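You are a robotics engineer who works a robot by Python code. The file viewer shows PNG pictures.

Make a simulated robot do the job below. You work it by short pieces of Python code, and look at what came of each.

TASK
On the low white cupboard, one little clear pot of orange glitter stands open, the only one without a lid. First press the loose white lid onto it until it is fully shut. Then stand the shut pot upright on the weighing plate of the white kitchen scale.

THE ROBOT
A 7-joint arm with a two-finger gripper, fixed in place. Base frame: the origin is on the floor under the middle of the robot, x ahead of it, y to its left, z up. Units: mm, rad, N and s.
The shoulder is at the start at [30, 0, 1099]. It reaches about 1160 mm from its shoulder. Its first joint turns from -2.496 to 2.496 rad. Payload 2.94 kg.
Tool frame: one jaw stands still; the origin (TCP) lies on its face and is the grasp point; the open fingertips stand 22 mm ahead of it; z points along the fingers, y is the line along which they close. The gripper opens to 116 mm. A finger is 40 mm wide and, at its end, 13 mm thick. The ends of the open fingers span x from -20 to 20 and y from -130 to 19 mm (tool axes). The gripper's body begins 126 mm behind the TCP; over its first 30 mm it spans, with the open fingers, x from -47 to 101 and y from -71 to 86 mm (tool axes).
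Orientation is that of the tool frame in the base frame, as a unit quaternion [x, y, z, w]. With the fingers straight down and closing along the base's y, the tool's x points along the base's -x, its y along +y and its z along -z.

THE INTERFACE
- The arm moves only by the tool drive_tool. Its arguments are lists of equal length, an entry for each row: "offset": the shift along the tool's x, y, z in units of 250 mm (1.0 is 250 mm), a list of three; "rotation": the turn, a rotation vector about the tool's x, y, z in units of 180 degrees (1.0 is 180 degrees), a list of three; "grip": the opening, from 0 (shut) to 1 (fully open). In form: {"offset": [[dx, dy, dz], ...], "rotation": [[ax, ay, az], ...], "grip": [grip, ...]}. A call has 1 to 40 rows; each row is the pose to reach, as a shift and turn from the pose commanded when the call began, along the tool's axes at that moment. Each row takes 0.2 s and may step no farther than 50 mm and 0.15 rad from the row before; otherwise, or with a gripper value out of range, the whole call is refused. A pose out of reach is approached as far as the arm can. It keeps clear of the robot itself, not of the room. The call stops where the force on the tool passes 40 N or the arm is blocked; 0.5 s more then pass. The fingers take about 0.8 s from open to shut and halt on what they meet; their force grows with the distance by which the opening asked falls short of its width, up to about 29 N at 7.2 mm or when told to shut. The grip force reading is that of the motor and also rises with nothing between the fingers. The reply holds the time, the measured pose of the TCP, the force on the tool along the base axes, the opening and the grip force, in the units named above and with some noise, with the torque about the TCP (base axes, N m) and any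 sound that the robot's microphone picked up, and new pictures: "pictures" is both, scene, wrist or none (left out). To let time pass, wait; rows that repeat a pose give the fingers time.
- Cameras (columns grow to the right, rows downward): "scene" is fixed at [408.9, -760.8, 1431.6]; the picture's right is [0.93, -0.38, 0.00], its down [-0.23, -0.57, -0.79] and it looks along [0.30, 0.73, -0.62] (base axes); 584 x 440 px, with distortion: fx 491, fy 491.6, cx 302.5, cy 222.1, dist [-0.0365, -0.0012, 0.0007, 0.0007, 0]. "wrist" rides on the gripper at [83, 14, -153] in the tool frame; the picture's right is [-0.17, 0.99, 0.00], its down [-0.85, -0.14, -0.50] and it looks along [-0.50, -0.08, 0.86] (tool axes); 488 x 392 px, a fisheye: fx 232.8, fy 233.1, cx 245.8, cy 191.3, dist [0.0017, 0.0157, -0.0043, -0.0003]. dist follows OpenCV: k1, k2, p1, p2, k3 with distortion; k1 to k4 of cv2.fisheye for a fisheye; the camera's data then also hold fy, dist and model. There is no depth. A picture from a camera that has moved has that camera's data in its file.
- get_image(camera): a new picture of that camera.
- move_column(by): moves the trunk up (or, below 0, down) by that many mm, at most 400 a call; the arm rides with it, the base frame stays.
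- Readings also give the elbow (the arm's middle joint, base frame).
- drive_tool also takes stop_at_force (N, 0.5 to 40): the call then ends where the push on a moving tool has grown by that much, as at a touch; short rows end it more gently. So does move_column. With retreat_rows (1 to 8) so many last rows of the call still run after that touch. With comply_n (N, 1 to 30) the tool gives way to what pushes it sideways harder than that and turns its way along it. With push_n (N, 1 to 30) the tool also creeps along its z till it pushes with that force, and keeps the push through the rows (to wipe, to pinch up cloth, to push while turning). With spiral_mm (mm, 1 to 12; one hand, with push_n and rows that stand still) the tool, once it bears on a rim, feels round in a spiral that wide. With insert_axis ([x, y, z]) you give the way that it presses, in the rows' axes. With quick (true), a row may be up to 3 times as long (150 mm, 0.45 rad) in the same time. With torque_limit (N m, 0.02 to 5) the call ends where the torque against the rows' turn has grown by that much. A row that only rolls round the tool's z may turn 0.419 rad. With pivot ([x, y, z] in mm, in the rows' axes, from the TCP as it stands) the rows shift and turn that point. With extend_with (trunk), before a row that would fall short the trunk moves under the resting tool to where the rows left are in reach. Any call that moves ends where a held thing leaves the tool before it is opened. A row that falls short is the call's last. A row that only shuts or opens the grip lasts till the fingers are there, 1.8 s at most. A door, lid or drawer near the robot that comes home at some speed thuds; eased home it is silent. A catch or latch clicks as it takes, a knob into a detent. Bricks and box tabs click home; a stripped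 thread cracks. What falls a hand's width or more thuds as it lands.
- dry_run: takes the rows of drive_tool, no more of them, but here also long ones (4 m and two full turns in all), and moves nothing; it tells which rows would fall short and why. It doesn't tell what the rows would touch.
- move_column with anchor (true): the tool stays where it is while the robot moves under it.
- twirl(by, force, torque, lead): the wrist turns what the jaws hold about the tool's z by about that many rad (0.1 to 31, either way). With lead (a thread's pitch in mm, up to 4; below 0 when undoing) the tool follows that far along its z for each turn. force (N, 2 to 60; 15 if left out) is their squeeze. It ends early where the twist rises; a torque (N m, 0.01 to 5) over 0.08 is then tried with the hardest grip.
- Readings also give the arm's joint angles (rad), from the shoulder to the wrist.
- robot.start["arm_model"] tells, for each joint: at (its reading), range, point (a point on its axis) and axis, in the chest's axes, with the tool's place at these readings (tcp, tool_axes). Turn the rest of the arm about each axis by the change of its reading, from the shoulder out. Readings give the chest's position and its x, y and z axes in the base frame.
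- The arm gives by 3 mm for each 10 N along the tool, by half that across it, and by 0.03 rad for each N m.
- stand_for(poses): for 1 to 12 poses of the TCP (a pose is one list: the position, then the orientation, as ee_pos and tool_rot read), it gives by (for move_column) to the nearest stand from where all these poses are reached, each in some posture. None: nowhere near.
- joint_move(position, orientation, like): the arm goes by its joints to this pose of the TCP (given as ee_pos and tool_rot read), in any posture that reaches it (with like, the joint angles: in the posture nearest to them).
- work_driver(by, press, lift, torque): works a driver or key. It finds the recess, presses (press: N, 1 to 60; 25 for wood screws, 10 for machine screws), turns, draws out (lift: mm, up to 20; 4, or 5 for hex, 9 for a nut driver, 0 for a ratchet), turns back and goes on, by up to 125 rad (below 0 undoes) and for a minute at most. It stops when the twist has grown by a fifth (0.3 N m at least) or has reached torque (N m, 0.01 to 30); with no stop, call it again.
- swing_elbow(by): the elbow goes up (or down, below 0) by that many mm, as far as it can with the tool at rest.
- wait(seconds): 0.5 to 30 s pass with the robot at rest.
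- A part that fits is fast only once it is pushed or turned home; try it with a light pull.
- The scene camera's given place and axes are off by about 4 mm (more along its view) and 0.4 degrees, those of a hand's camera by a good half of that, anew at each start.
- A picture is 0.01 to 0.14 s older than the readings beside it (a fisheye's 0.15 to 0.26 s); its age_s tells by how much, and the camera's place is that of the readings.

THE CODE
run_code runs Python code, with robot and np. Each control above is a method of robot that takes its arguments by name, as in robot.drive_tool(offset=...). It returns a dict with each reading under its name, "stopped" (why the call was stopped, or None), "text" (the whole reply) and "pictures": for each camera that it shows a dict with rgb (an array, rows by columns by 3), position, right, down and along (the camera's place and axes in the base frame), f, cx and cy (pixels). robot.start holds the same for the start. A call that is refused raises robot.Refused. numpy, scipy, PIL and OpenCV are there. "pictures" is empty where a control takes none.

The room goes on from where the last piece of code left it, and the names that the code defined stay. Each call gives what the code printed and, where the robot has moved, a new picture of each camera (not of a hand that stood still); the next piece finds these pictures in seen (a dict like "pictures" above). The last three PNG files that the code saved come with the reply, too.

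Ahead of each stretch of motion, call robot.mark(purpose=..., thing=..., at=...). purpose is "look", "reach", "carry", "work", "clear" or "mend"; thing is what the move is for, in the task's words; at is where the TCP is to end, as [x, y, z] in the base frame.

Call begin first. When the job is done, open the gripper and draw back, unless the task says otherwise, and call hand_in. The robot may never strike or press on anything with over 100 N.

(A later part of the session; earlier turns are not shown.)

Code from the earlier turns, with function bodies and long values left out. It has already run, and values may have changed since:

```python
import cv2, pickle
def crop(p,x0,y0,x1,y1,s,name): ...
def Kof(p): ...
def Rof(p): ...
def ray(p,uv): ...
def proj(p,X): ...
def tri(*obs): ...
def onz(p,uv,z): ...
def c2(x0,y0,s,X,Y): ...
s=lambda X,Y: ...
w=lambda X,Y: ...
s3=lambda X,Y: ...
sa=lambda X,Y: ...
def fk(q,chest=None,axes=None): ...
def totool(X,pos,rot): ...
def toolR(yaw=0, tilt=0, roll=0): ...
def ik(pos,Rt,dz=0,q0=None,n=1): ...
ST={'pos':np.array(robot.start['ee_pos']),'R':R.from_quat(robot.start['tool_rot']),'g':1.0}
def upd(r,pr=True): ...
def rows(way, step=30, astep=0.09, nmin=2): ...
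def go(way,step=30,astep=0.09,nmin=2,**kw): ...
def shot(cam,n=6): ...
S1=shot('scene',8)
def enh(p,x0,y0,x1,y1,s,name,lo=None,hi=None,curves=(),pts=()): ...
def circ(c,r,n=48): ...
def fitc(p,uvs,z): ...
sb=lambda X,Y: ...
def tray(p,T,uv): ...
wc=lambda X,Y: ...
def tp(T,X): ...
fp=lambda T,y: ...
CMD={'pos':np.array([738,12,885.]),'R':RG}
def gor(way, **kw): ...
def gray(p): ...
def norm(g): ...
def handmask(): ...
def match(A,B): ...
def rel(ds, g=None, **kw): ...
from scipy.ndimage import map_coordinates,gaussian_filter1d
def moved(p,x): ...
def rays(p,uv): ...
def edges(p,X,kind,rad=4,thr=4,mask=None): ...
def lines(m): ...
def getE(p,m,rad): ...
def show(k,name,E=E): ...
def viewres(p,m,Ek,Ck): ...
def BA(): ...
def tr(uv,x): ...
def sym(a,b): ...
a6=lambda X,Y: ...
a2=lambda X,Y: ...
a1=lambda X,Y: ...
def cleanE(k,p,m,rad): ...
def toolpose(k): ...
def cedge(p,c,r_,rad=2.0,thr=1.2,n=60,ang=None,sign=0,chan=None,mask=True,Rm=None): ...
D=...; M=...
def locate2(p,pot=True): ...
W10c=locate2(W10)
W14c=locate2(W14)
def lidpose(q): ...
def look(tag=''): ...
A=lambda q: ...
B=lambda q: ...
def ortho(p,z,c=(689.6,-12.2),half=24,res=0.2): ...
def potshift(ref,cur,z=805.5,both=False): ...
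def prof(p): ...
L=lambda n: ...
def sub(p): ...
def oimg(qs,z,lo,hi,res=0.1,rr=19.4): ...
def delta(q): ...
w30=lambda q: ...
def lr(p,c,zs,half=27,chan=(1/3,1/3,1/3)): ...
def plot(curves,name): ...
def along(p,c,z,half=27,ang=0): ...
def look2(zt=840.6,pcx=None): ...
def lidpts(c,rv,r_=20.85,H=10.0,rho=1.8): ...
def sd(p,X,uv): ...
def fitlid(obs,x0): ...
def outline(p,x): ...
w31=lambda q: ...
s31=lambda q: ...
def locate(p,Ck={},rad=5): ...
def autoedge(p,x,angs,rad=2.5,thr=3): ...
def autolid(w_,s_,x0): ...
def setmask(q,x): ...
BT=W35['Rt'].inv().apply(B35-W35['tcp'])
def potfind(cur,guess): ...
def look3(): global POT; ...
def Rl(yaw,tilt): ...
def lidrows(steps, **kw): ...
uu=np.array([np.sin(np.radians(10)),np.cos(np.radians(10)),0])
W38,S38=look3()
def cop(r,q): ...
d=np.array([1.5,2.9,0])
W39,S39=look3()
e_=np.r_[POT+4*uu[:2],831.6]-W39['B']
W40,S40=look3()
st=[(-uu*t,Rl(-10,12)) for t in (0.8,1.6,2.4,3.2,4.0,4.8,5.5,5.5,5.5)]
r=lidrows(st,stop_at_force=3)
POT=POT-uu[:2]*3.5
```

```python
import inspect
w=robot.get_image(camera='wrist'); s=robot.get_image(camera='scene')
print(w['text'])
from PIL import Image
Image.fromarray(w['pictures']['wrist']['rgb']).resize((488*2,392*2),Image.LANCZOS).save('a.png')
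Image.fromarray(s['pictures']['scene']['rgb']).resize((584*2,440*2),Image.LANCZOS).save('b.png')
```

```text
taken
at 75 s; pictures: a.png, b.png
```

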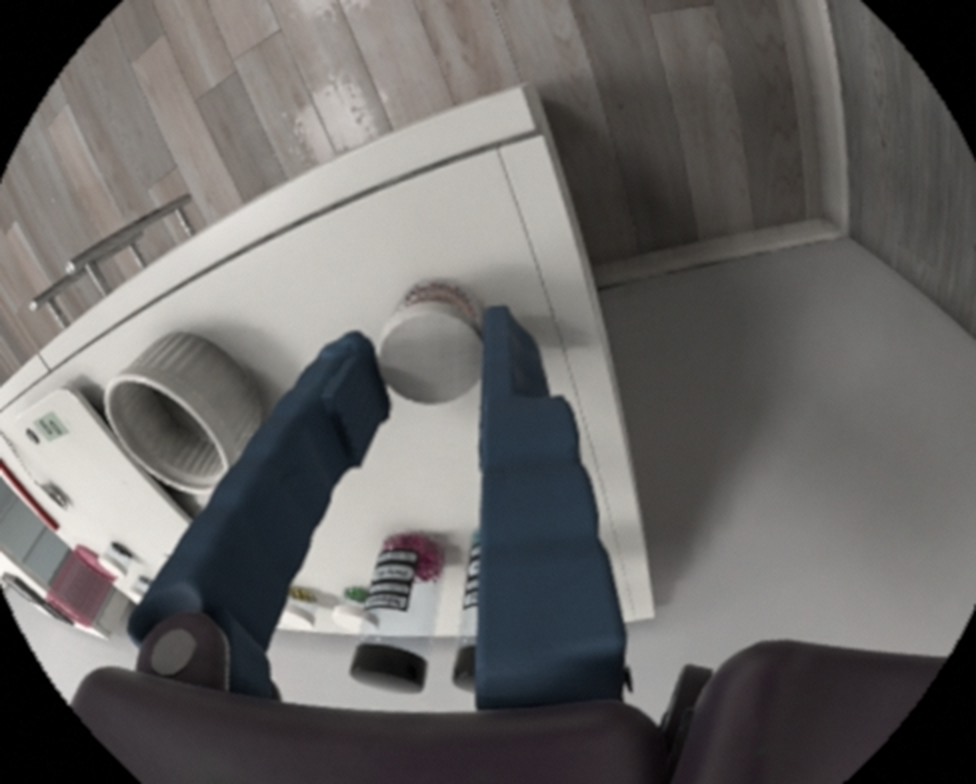

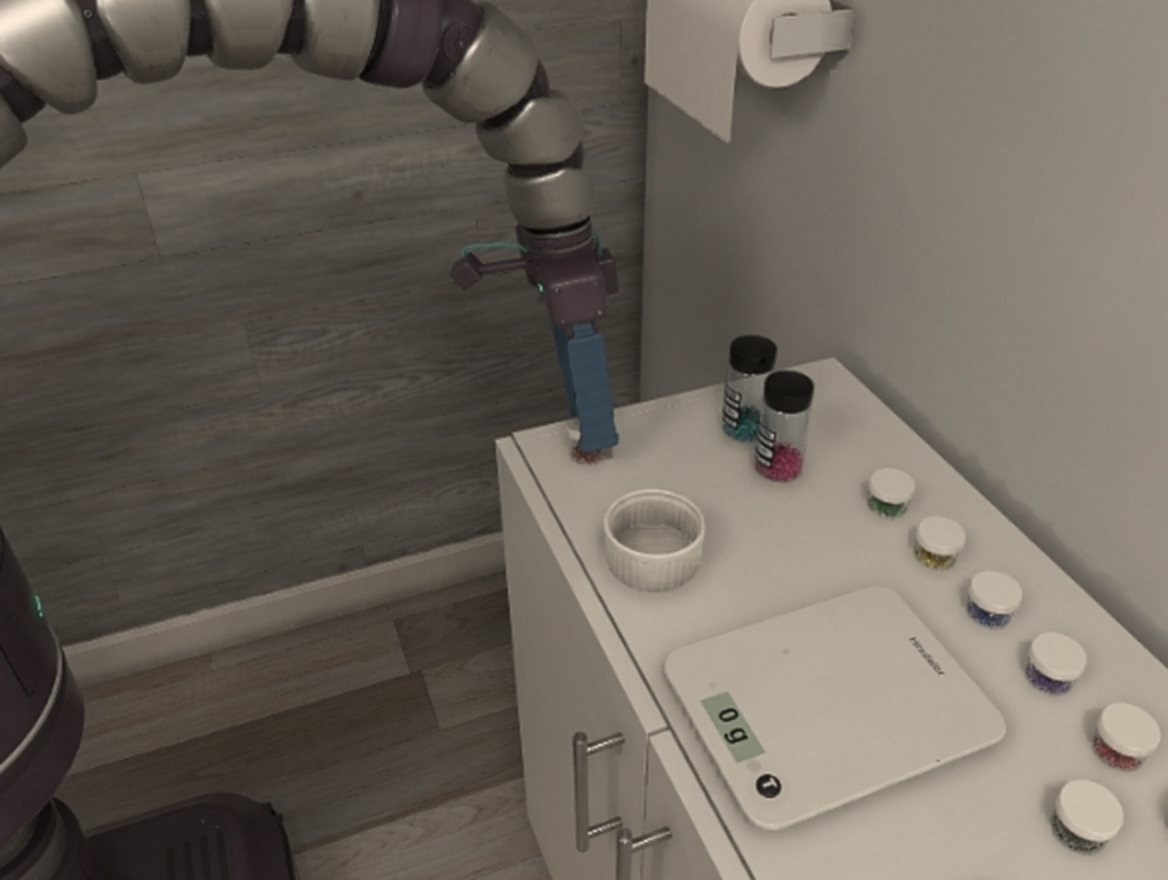

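```python
qA,sA=look3()
print(BT, CMD['pos'], ST['pos'], uu)
enh(qA,185,125,255,175,14,'a.png',40,190)
```

```text
corr [ 1.14 -0.   -0.97 -2.45  3.59  1.7 ] tcp [697.95   6.82 842.33] rot vs cmd [-0.18 -1.58  3.49]
pot [array([  0.5 , 686.88, -19.42]), array([  0.4 , 686.68, -19.62])]
lid bottom [688.12 -16.6  830.28] tilt [-11.65   1.93] delta [1.33 2.92]
[  7.21 -23.36  13.89] [696.9   8.2 844.4] [696.9   8.2 844.4] [0.17 0.98 0.  ]
at 75 s; pictures: b.png, c.png, a.png
```

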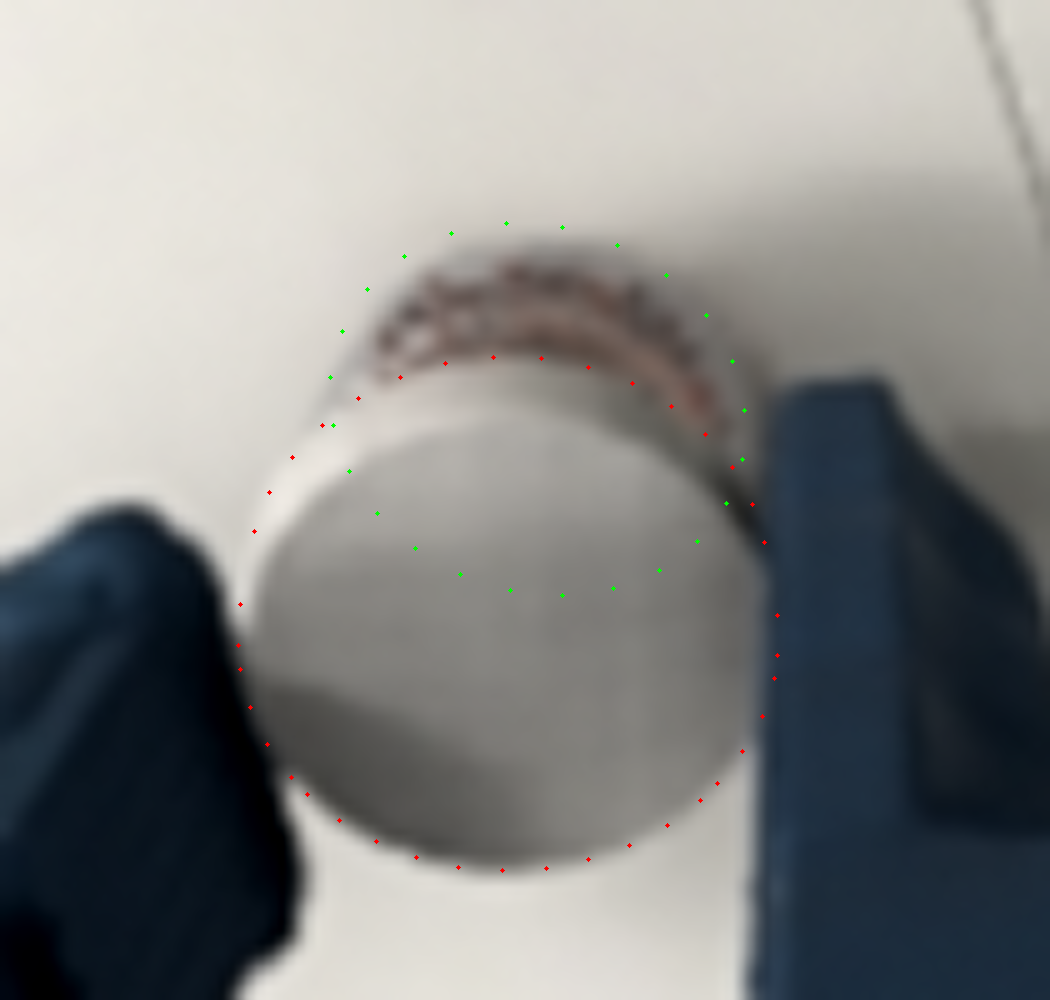

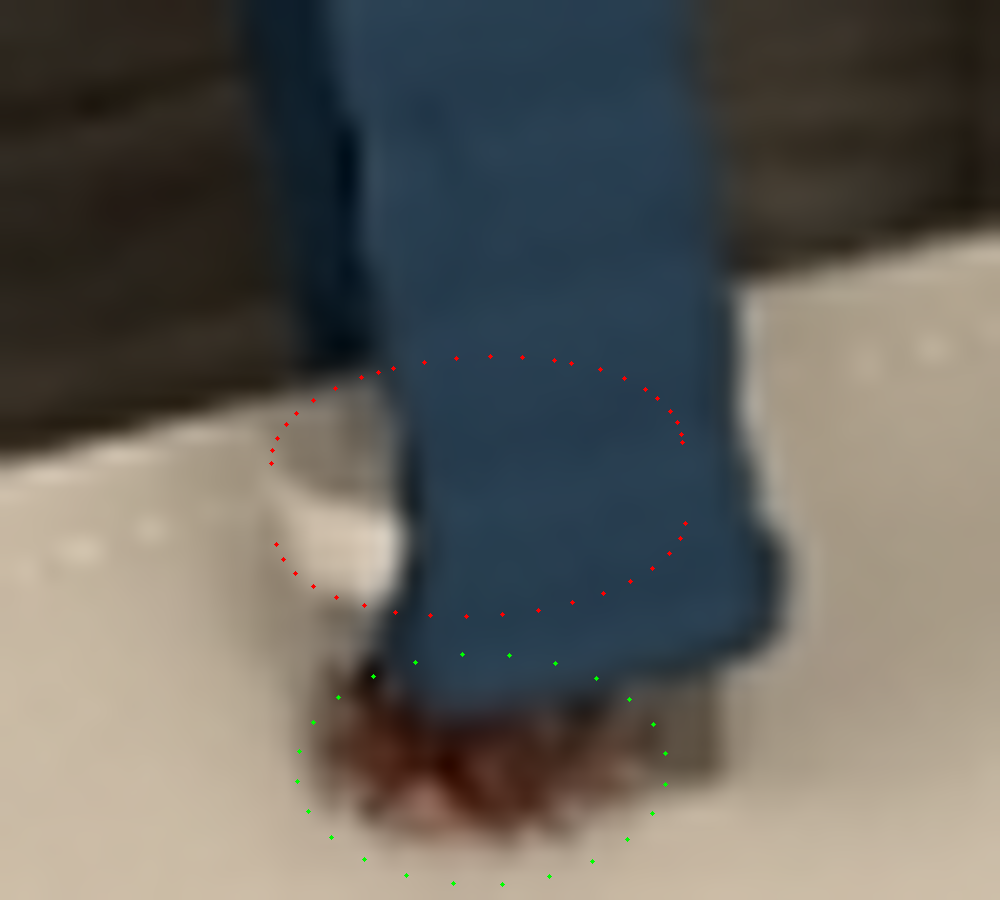

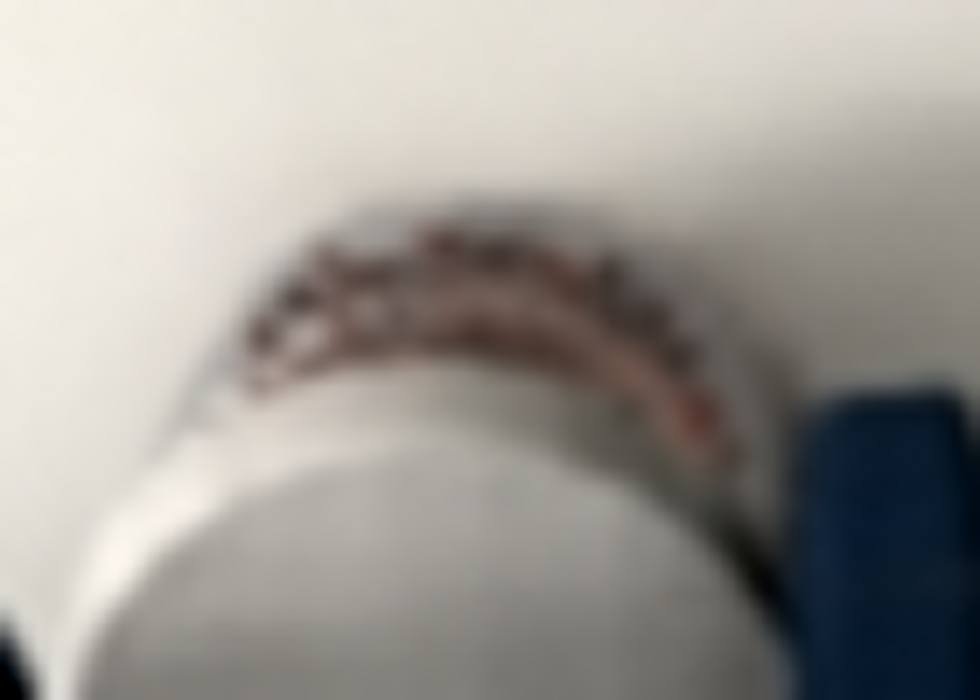

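```python
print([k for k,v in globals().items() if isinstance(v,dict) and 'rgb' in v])
def tile(items,name):
    ims=[]
    for a in items:
        enh(*a[0],'t_.png',*a[1],**a[2]);ims.append(np.array(Image.open('t_.png')))
    h=max(i.shape[0] for i in ims)
    Image.fromarray(np.hstack([np.pad(i,((0,h-i.shape[0]),(0,4),(0,0))) for i in ims])).save(name)
    import os;os.remove('t_.png')
def box(p,P,w,h):
    u,v=proj(p,np.array([P],float))[0];return int(u-w/2),int(v-h/2),int(u-w/2)+w,int(v-h/2)+h
it=[]
for p in (W10c,W14c):
    it.append(((p,*box(p,[689,-12.2,815],80,80),8),(20,200),dict(curves=[circ([689,-12.2,801.5],19.1,24)])))
tile(it,'a.png')
S0=D['S']
it=[((S0,*box(S0,[689.3,-12.2,815],36,36),18),(30,190),dict(curves=[circ([689.3,-12.2,801.5],19.1,24),circ([689.3,-12.2,831],19.1,24)])),
    ((sA,*box(sA,[853,-540,815],54,54),12),(30,190),dict())]
tile(it,'b.png')
print(M)
```

```text
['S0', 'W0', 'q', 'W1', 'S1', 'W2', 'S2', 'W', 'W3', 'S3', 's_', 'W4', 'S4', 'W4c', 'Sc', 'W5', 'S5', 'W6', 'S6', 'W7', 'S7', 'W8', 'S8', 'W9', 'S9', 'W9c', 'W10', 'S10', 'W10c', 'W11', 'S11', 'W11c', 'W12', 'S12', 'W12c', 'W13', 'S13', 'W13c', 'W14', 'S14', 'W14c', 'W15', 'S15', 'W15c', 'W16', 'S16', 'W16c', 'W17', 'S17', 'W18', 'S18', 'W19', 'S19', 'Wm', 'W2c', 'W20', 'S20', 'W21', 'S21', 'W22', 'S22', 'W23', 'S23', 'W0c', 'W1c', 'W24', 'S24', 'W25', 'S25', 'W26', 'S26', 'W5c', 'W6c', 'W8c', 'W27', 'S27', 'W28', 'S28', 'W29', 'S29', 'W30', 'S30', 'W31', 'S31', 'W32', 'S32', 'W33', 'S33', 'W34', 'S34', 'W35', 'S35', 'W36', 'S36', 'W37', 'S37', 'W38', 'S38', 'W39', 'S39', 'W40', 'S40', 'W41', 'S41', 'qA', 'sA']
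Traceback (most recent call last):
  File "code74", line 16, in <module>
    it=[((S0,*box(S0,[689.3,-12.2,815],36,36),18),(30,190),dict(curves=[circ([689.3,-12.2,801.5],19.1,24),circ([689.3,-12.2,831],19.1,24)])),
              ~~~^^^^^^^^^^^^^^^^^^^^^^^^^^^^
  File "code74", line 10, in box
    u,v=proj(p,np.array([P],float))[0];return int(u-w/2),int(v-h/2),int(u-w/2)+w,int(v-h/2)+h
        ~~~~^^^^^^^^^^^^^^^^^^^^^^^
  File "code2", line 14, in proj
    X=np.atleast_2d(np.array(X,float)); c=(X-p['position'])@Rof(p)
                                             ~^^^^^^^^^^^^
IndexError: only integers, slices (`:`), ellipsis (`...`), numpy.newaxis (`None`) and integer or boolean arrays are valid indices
at 75 s; pictures: a.png
```

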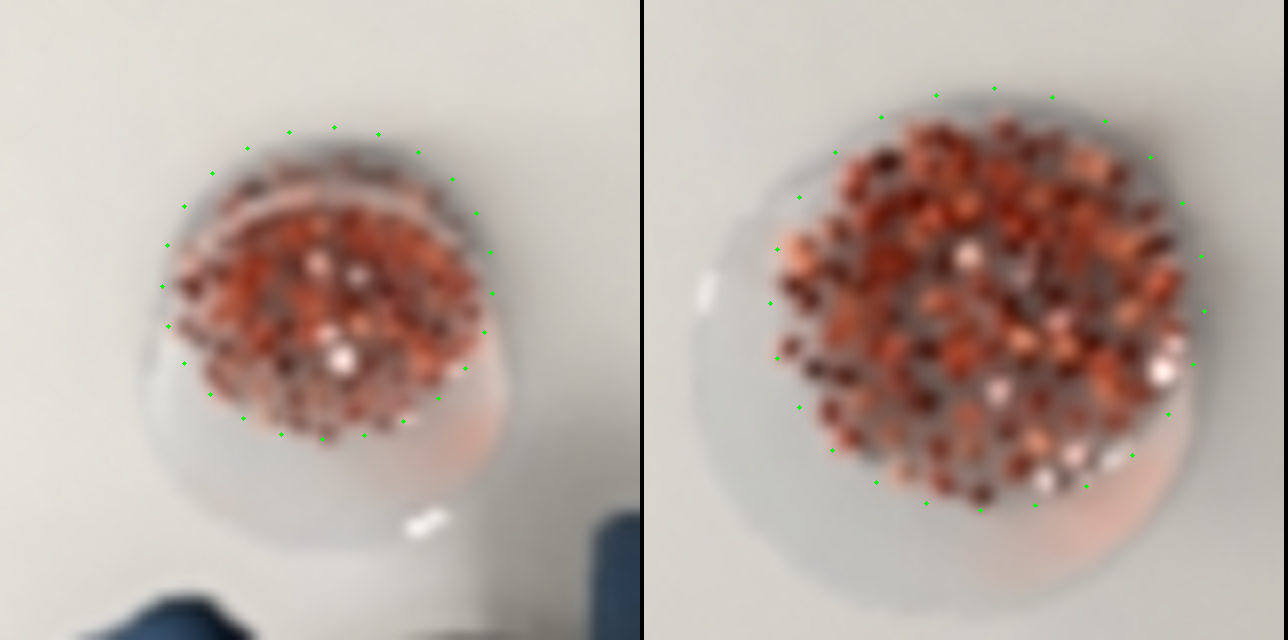

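```python
sB=moved(shot('scene',24),D['S'])
it=[((sB,*box(sB,[853,-540,815],50,50),14),(60,200),dict()),((sB,*box(sB,[929,-430,815],50,50),14),(60,200),dict())]
tile(it,'a.png')
S0_=moved(robot.start['pictures']['scene'],D['S'])
S1_=moved(S1,D['S'])
it=[((S1_,*box(S1_,[689.3,-12.2,815],36,36),18),(60,200),dict()),((S1_,*box(S1_,[689.3,-12.2,815],36,36),18),(60,200),dict(curves=[circ([689.3,-12.2,801.5],19.1,24),circ([689.3,-12.2,831],19.1,24)]))]
tile(it,'b.png')
print(M)
```

```text
{'h': np.float64(801.518755641009), 'psi': np.float64(-0.5169085277915053), 'y1': np.float64(48.18530224783596), 'y2': np.float64(29.900532263554418), 'x3': np.float64(624.8789266915703), 'x4': np.float64(606.3098117441123), 'x5': np.float64(1026.228717757415), 'hd': np.float64(-1.29760676843139), 'lx': np.float64(756.2825961824082), 'ly': np.float64(-12.231850349372927), 'lz': np.float64(811.5871108186828), 'lr': np.float64(20.90759292319077), 'px': np.float64(689.6436187838083), 'py': np.float64(-12.173022284221208), 'pz': np.float64(829.6846299992469), 'pr': np.float64(19.665444471394377), 'br': np.float64(19.376804094450865)}
at 75 s; pictures: a.png, b.png
```

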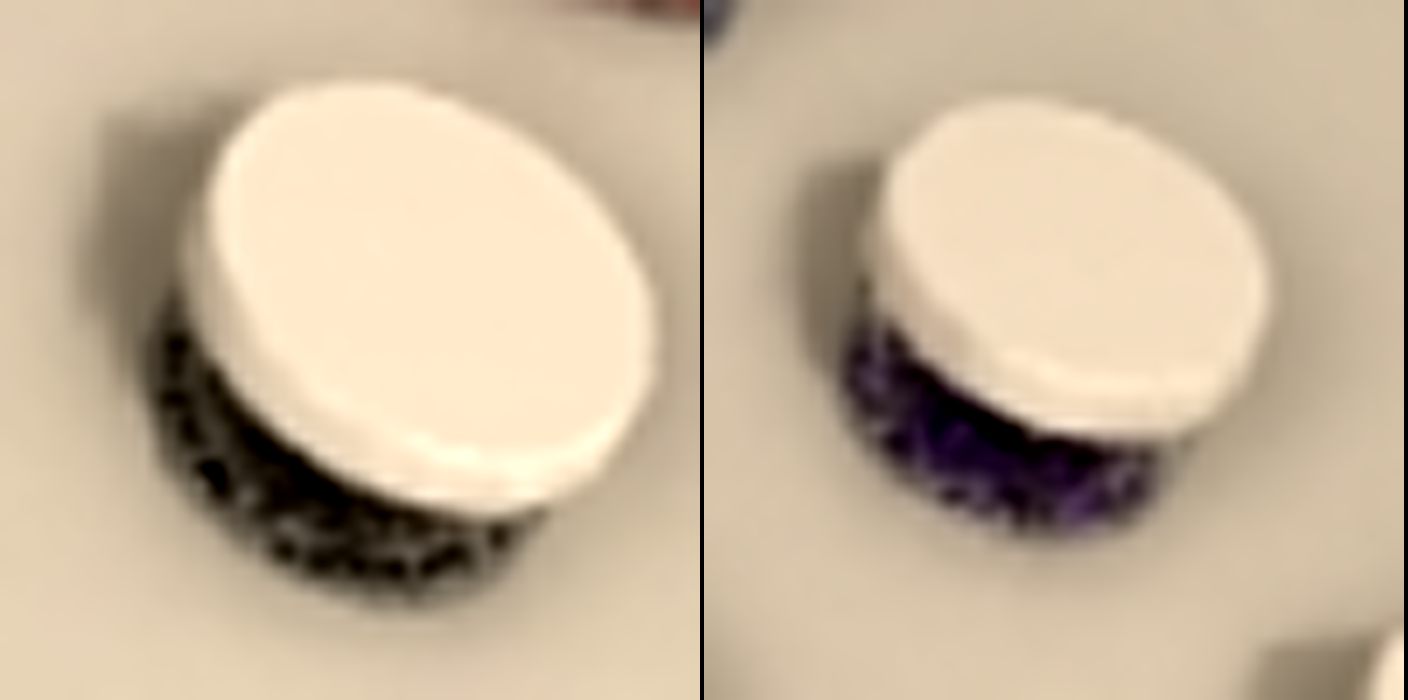

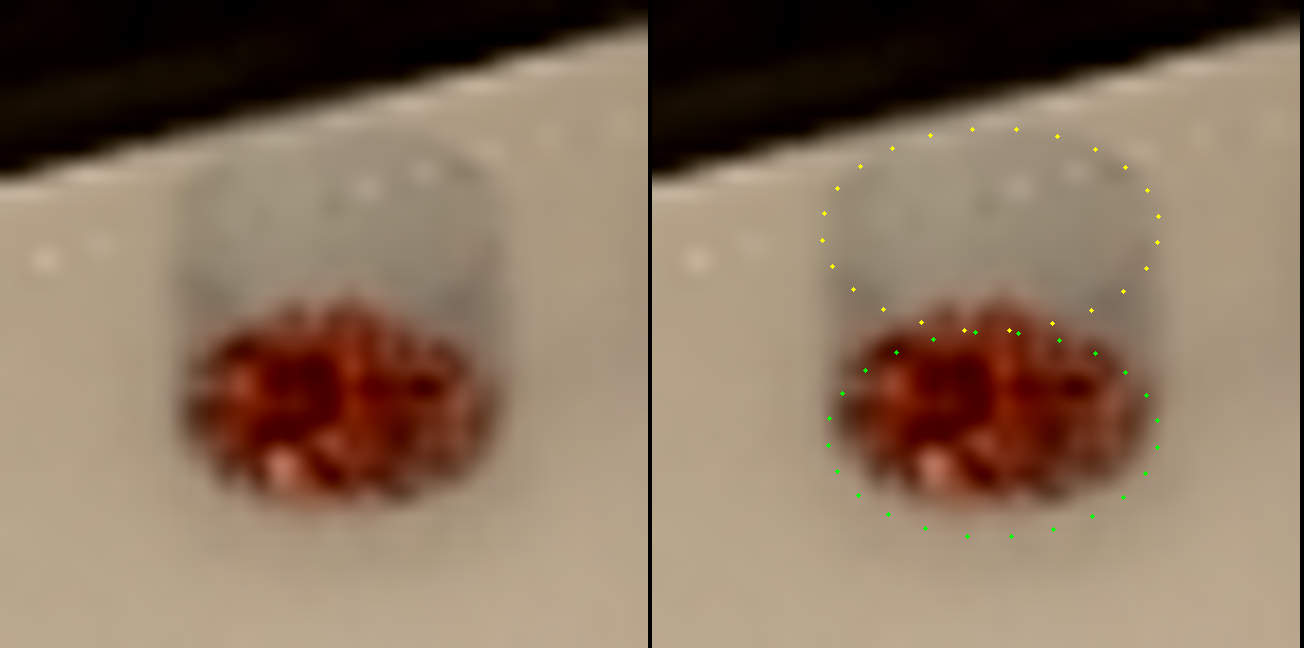

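```python
robot.mark(purpose='work',thing='white lid',at=[697.4,3.4,844.3])
Rc=CMD['R'];up=np.array([0,0,1.])
st=[(1*up,Rc),(2*up,Rc)]+[(2*up-d*uu,Rc) for d in (0.7,1.4,2.1,2.8,3.5,3.5,3.5,3.5)]
r=lidrows(st,stop_at_force=4);print(r['text'])
W42,S42=look3()
```

```text
time: 76.8
ee_pos: [697.6, 5.3, 844.6]
tool_rot: [0.082, 0.994, -0.055, 0.051]
wrist_force: [0.1, 0.3, -0.1]
mean force: [0.29, -0.19, 0.17]
wrist_torque: [-0.02, 0.01, 0.0]
grip_width: 43.1
grasp_force: 28.1
joint angles: [0.244, 0.351, -0.239, 0.209, 0.105, 0.379, 0.311]
elbow: [467.8, 27.1, 1256.2]
joints allow a turn about the tool's z of: [2.618, -3.491]
trunk travel left (down, up): [-129.0, 361.0]
chest position: [3.3, 0.1, 1034.9]
chest axes: [[1.0, 0.0, -0.0023], [0.0, 1.0, -0.0001], [0.0023, 0.0001, 1.0]]
time: 76.8
ee_pos: [697.6, 5.3, 844.6]
tool_rot: [0.082, 0.994, -0.055, 0.051]
wrist_force: [0.1, 0.3, -0.1]
mean force: [0.29, -0.19, 0.17]
wrist_torque: [-0.02, 0.01, 0.0]
grip_width: 43.1
grasp_force: 28.1
joint angles: [0.244, 0.351, -0.239, 0.209, 0.105, 0.379, 0.311]
elbow: [467.8, 27.1, 1256.2]
joints allow a turn about the tool's z of: [2.618, -3.491]
trunk travel left (down, up): [-129.0, 361.0]
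chest position: [3.3, 0.1, 1034.9]
chest axes: [[1.0, 0.0, -0.0023], [0.0, 1.0, -0.0001], [0.0023, 0.0001, 1.0]]
corr [ 0.97 -0.79 -0.59 -1.73  3.45  3.57] tcp [697.54   2.69 843.6 ] rot vs cmd [-0.97 -1.01  4.28]
pot [array([  0.39, 686.78, -21.92]), array([  0.26, 686.48, -21.92])]
lid bottom [687.72 -20.75 831.56] tilt [-11.69   1.95] delta [1.09 1.18]
at 77 s; pictures: scene, wrist, b.png, c.png
```

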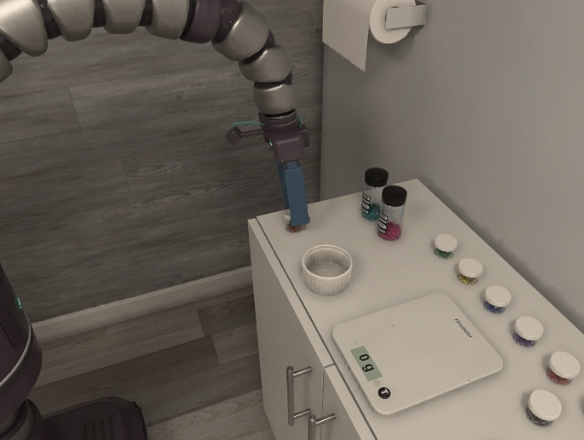

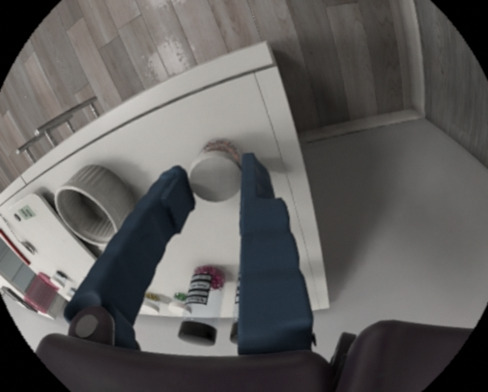

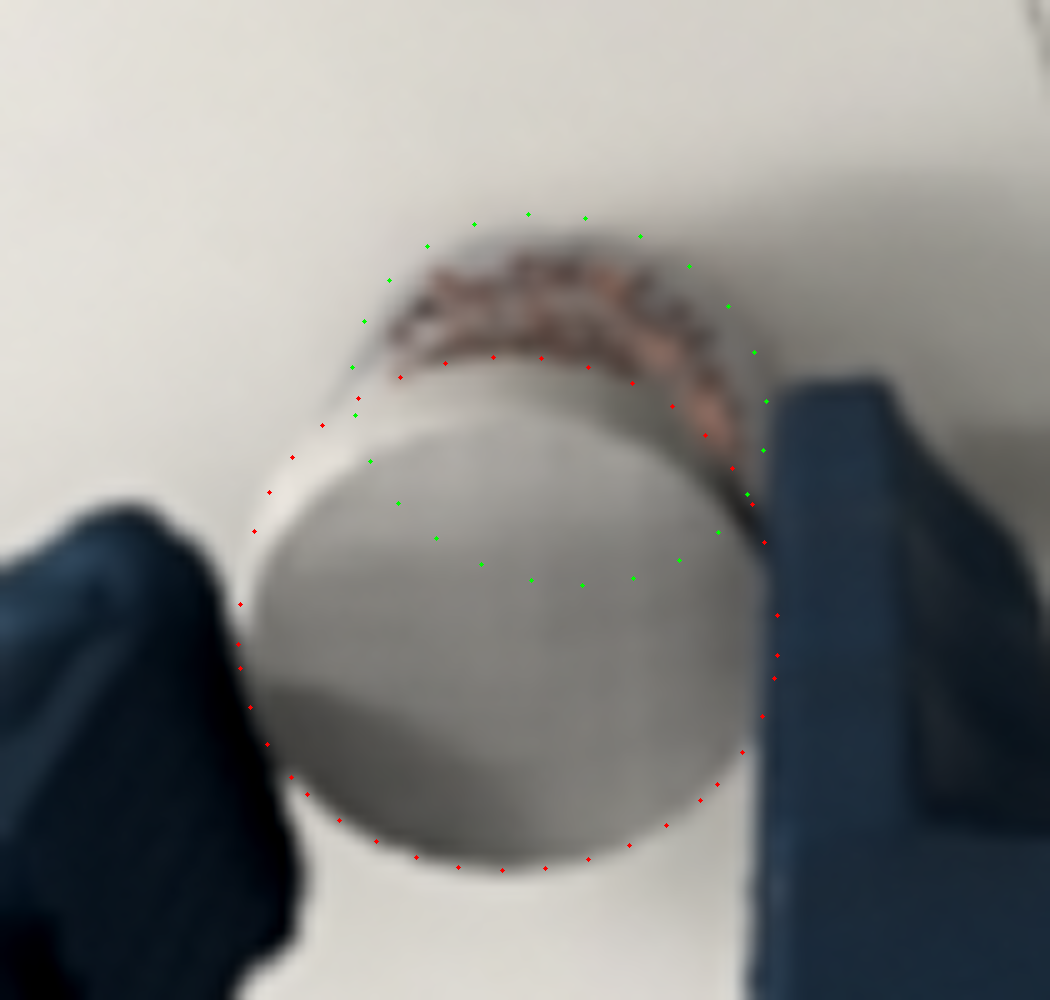

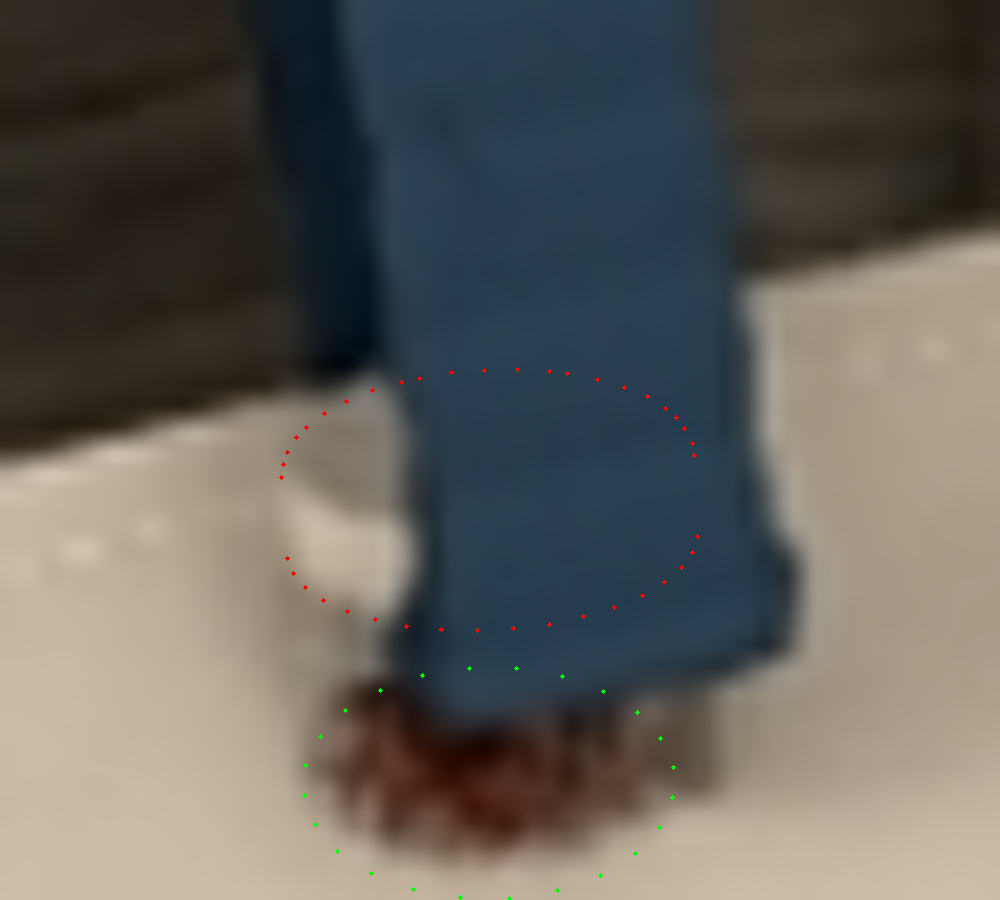

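```python
def ortho2(p,c,z,half=26,res=.2):
    g=np.arange(-half,half+1e-6,res);X,Y=np.meshgrid(g,g,indexing='ij')
    uv=proj(p,np.c_[X.ravel()+c[0],Y.ravel()+c[1],np.full(X.size,z)]).reshape(*X.shape,2)
    im=p.get('rgbf',p['rgb']).astype(np.float32)
    return np.stack([map_coordinates(im[...,k],[uv[...,1],uv[...,0]],order=3) for k in range(3)],-1),uv,X,Y
out=[]
for p,c in ((W39,None),(W40,None),(qA,None),(W42,None)):
    c=p['B'][:2] if 'B' in p else [688,-12]
    a,uv,X,Y=ortho2(p,c,805.5,half=26,res=.15)
    a=np.ascontiguousarray(np.clip((a-30)/160*255,0,255).astype(np.uint8))
    n=a.shape[0]//2
    for rr in (17.5,):
        for t in np.arange(0,360,10):cv2.circle(a,(int(n+rr/.15*np.sin(np.radians(t))),int(n+rr/.15*np.cos(np.radians(t)))),1,(0,255,0),-1)
    out.append(a);print(c)
Image.fromarray(np.hstack(out)).save('a.png')
it=[((p,278,205,312,235,10),(30,190),dict()) for p in (S39,S40,sA,S42)]
tile(it,'b.png')
```

```text
[689.58 -10.88]
[688.92 -11.07]
[688.12 -16.6 ]
[687.72 -20.75]
at 77 s; pictures: a.png, b.png
```

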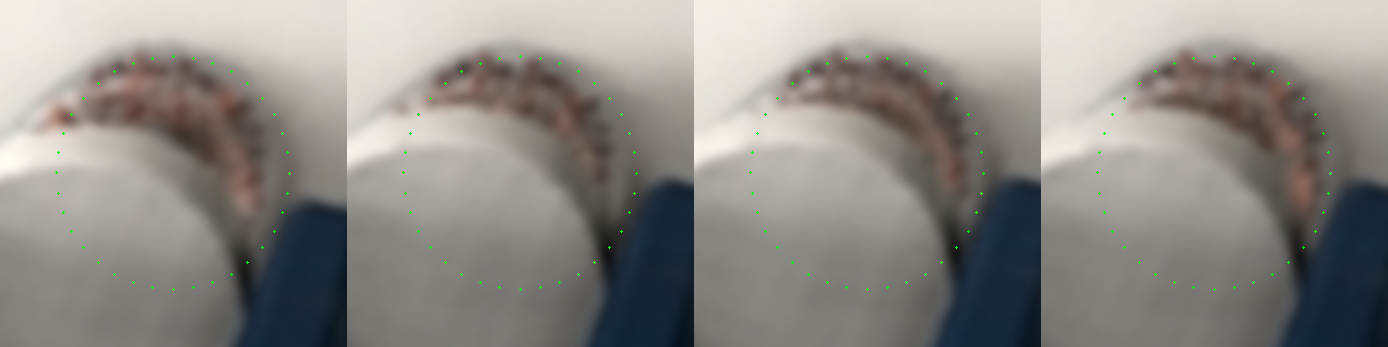

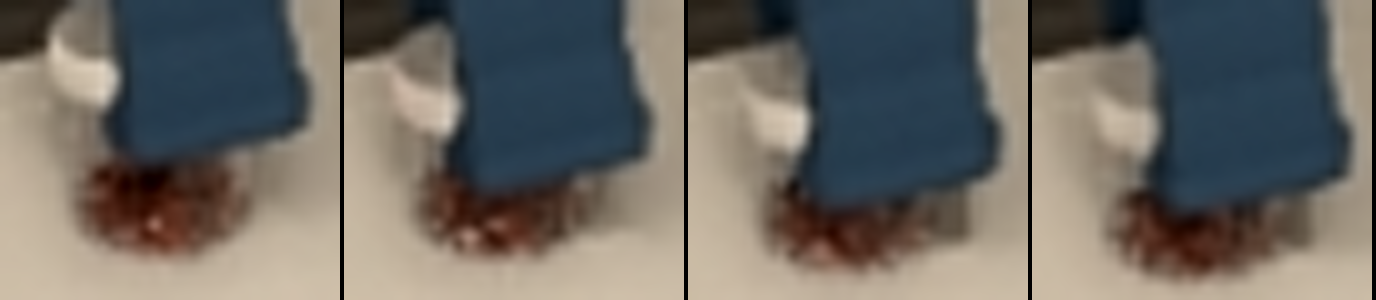

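```python
robot.mark(purpose='work',thing='white lid',at=[697,-1,844])
st=[]
for k in range(1,13):
    t=12-k;dz=-19.5*(np.sin(np.radians(12))-np.sin(np.radians(t)))
    st.append((dz*up-uu*2.5*k/12,Rl(-10,t)))
st+= [st[-1]]*3
r=lidrows(st,stop_at_force=6);print(r['stopped'])
POT=POT-uu[:2]*1.5
W43,S43=look3()
```

```text
time: 80.0
ee_pos: [697.2, -1.4, 847.4]
tool_rot: [0.089, 0.993, 0.046, 0.061]
wrist_force: [0.2, -0.3, 5.0]
mean force: [-1.06, -0.65, 4.79]
wrist_torque: [-0.15, 0.05, -0.01]
grip_width: 43.1
grasp_force: 28.2
joint angles: [0.218, 0.333, -0.14, 0.248, 0.267, 0.337, 0.075]
elbow: [462.6, -18.2, 1274.1]
joints allow a turn about the tool's z of: [2.793, -3.316]
trunk travel left (down, up): [-129.0, 361.0]
chest position: [2.9, -0.2, 1035.0]
chest axes: [[1.0, 0.0, -0.0019], [0.0, 1.0, 0.0002], [0.0019, -0.0002, 1.0]]
None
corr [ 1.35 -0.82  0.96 -2.71  2.83  1.64] tcp [696.77  -1.46 847.21] rot vs cmd [-5.61 -3.34  2.03]
pot [array([  0.49, 686.57, -25.  ]), array([  0.43, 686.47, -25.5 ])]
lid bottom [687.46 -21.96 830.36] tilt [-0.22 -0.2 ] delta [0.94 3.29]
at 80 s; pictures: scene, wrist, b.png, c.png
```

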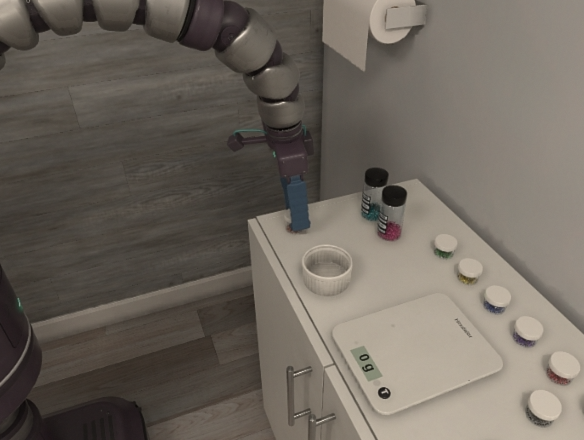

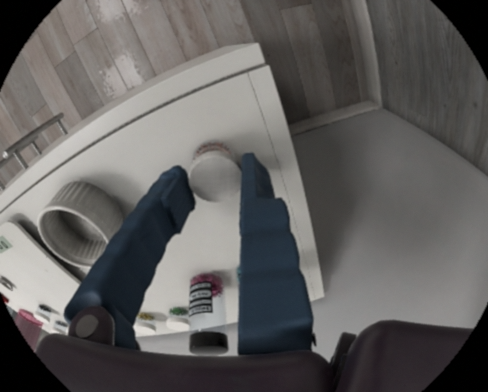

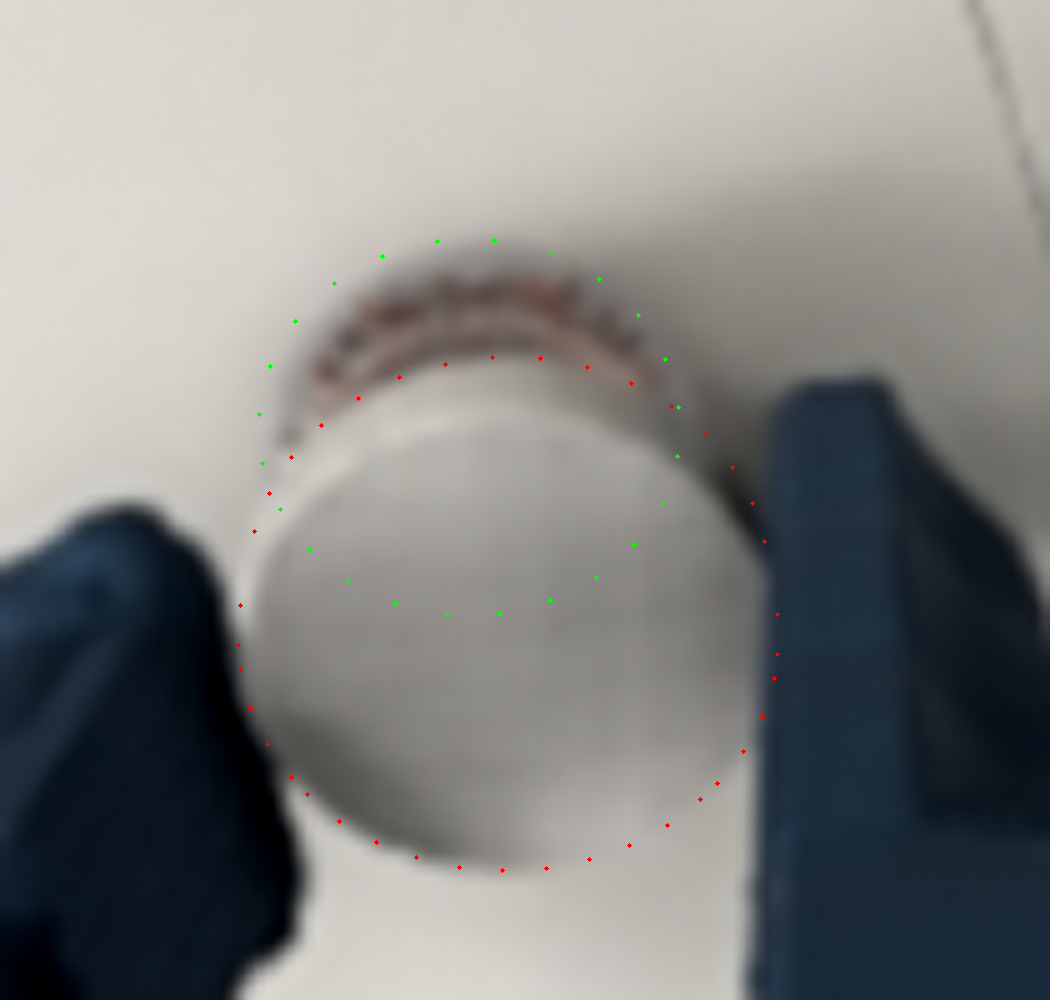

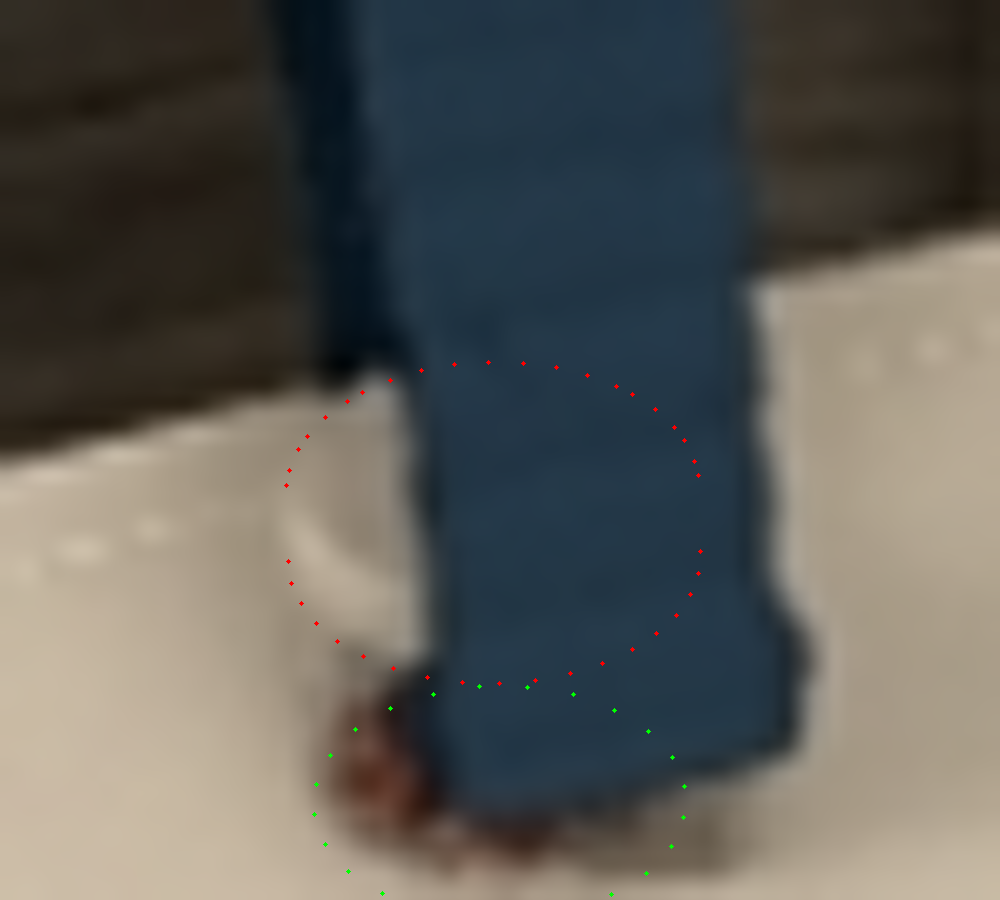

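```python
for i in range(15,44):
    p=globals().get(f'W{i}c',globals().get(f'W{i}'))
    if p is None: continue
    print(i,p.get('tcp'),p.get('B'),[k for k in p if k not in('rgb','rgbf','position','right','down','along','f','cx','cy','fy','dist','model','age_s','spread','tcp','Rt','x','B')])
it=[((globals()[f'W{i}'],170,120,270,215,3),(20,200),dict()) for i in range(17,44)]
ims=[]
for j,a in enumerate(it):
    enh(*a[0],'a.png',*a[1]);im=np.array(Image.open('a.png'));cv2.putText(im,str(17+j),(5,20),0,.7,(255,0,0),2);ims.append(im)
while len(ims)%6: ims.append(ims[0]*0)
Image.fromarray(np.vstack([np.hstack(ims[k:k+6]) for k in range(0,len(ims),6)])).save('a.png')
```

```text
15 [765.77  10.09 833.39] None []
16 [696.17   9.33 856.62] None []
17 [699.03   9.18 854.16] None []
18 [697.65   9.44 853.65] None []
19 [699.21   9.03 852.64] None []
20 [697.92   8.24 853.41] None []
21 [696.2    8.01 854.59] None []
22 [695.34   7.81 853.31] None []
23 [695.33   7.35 852.29] None []
24 [695.7    7.03 851.86] None []
25 [695.7    6.88 848.55] None []
26 [694.55   7.66 853.67] None []
27 [694.55   6.18 860.41] None []
28 [694.68   6.49 849.29] None []
29 [695.51   6.41 846.1 ] None []
30 [702.41 -15.19 867.75] None []
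31 [703.69 -18.31 860.  ] None []
32 [704.33 -16.96 860.89] None []
33 [706.51 -14.5  860.23] None []
34 [705.7  -12.79 865.41] None []
35 [695.28  10.85 848.89] None []
36 [699.79  16.08 848.79] [690.12  -6.43 834.99] []
37 [697.52   9.83 846.51] [687.89 -12.71 832.72] []
38 [697.58   9.24 845.84] [687.95 -13.3  832.06] []
39 [699.42  12.56 849.78] [689.58 -10.88 837.76] []
40 [698.76  12.35 842.93] [688.92 -11.07 830.87] []
41 [697.96   6.81 842.32] [688.13 -16.61 830.27] []
42 [697.54   2.69 843.6 ] [687.72 -20.75 831.56] []
43 [696.77  -1.46 847.21] [687.46 -21.96 830.36] []
at 80 s; pictures: a.png
```

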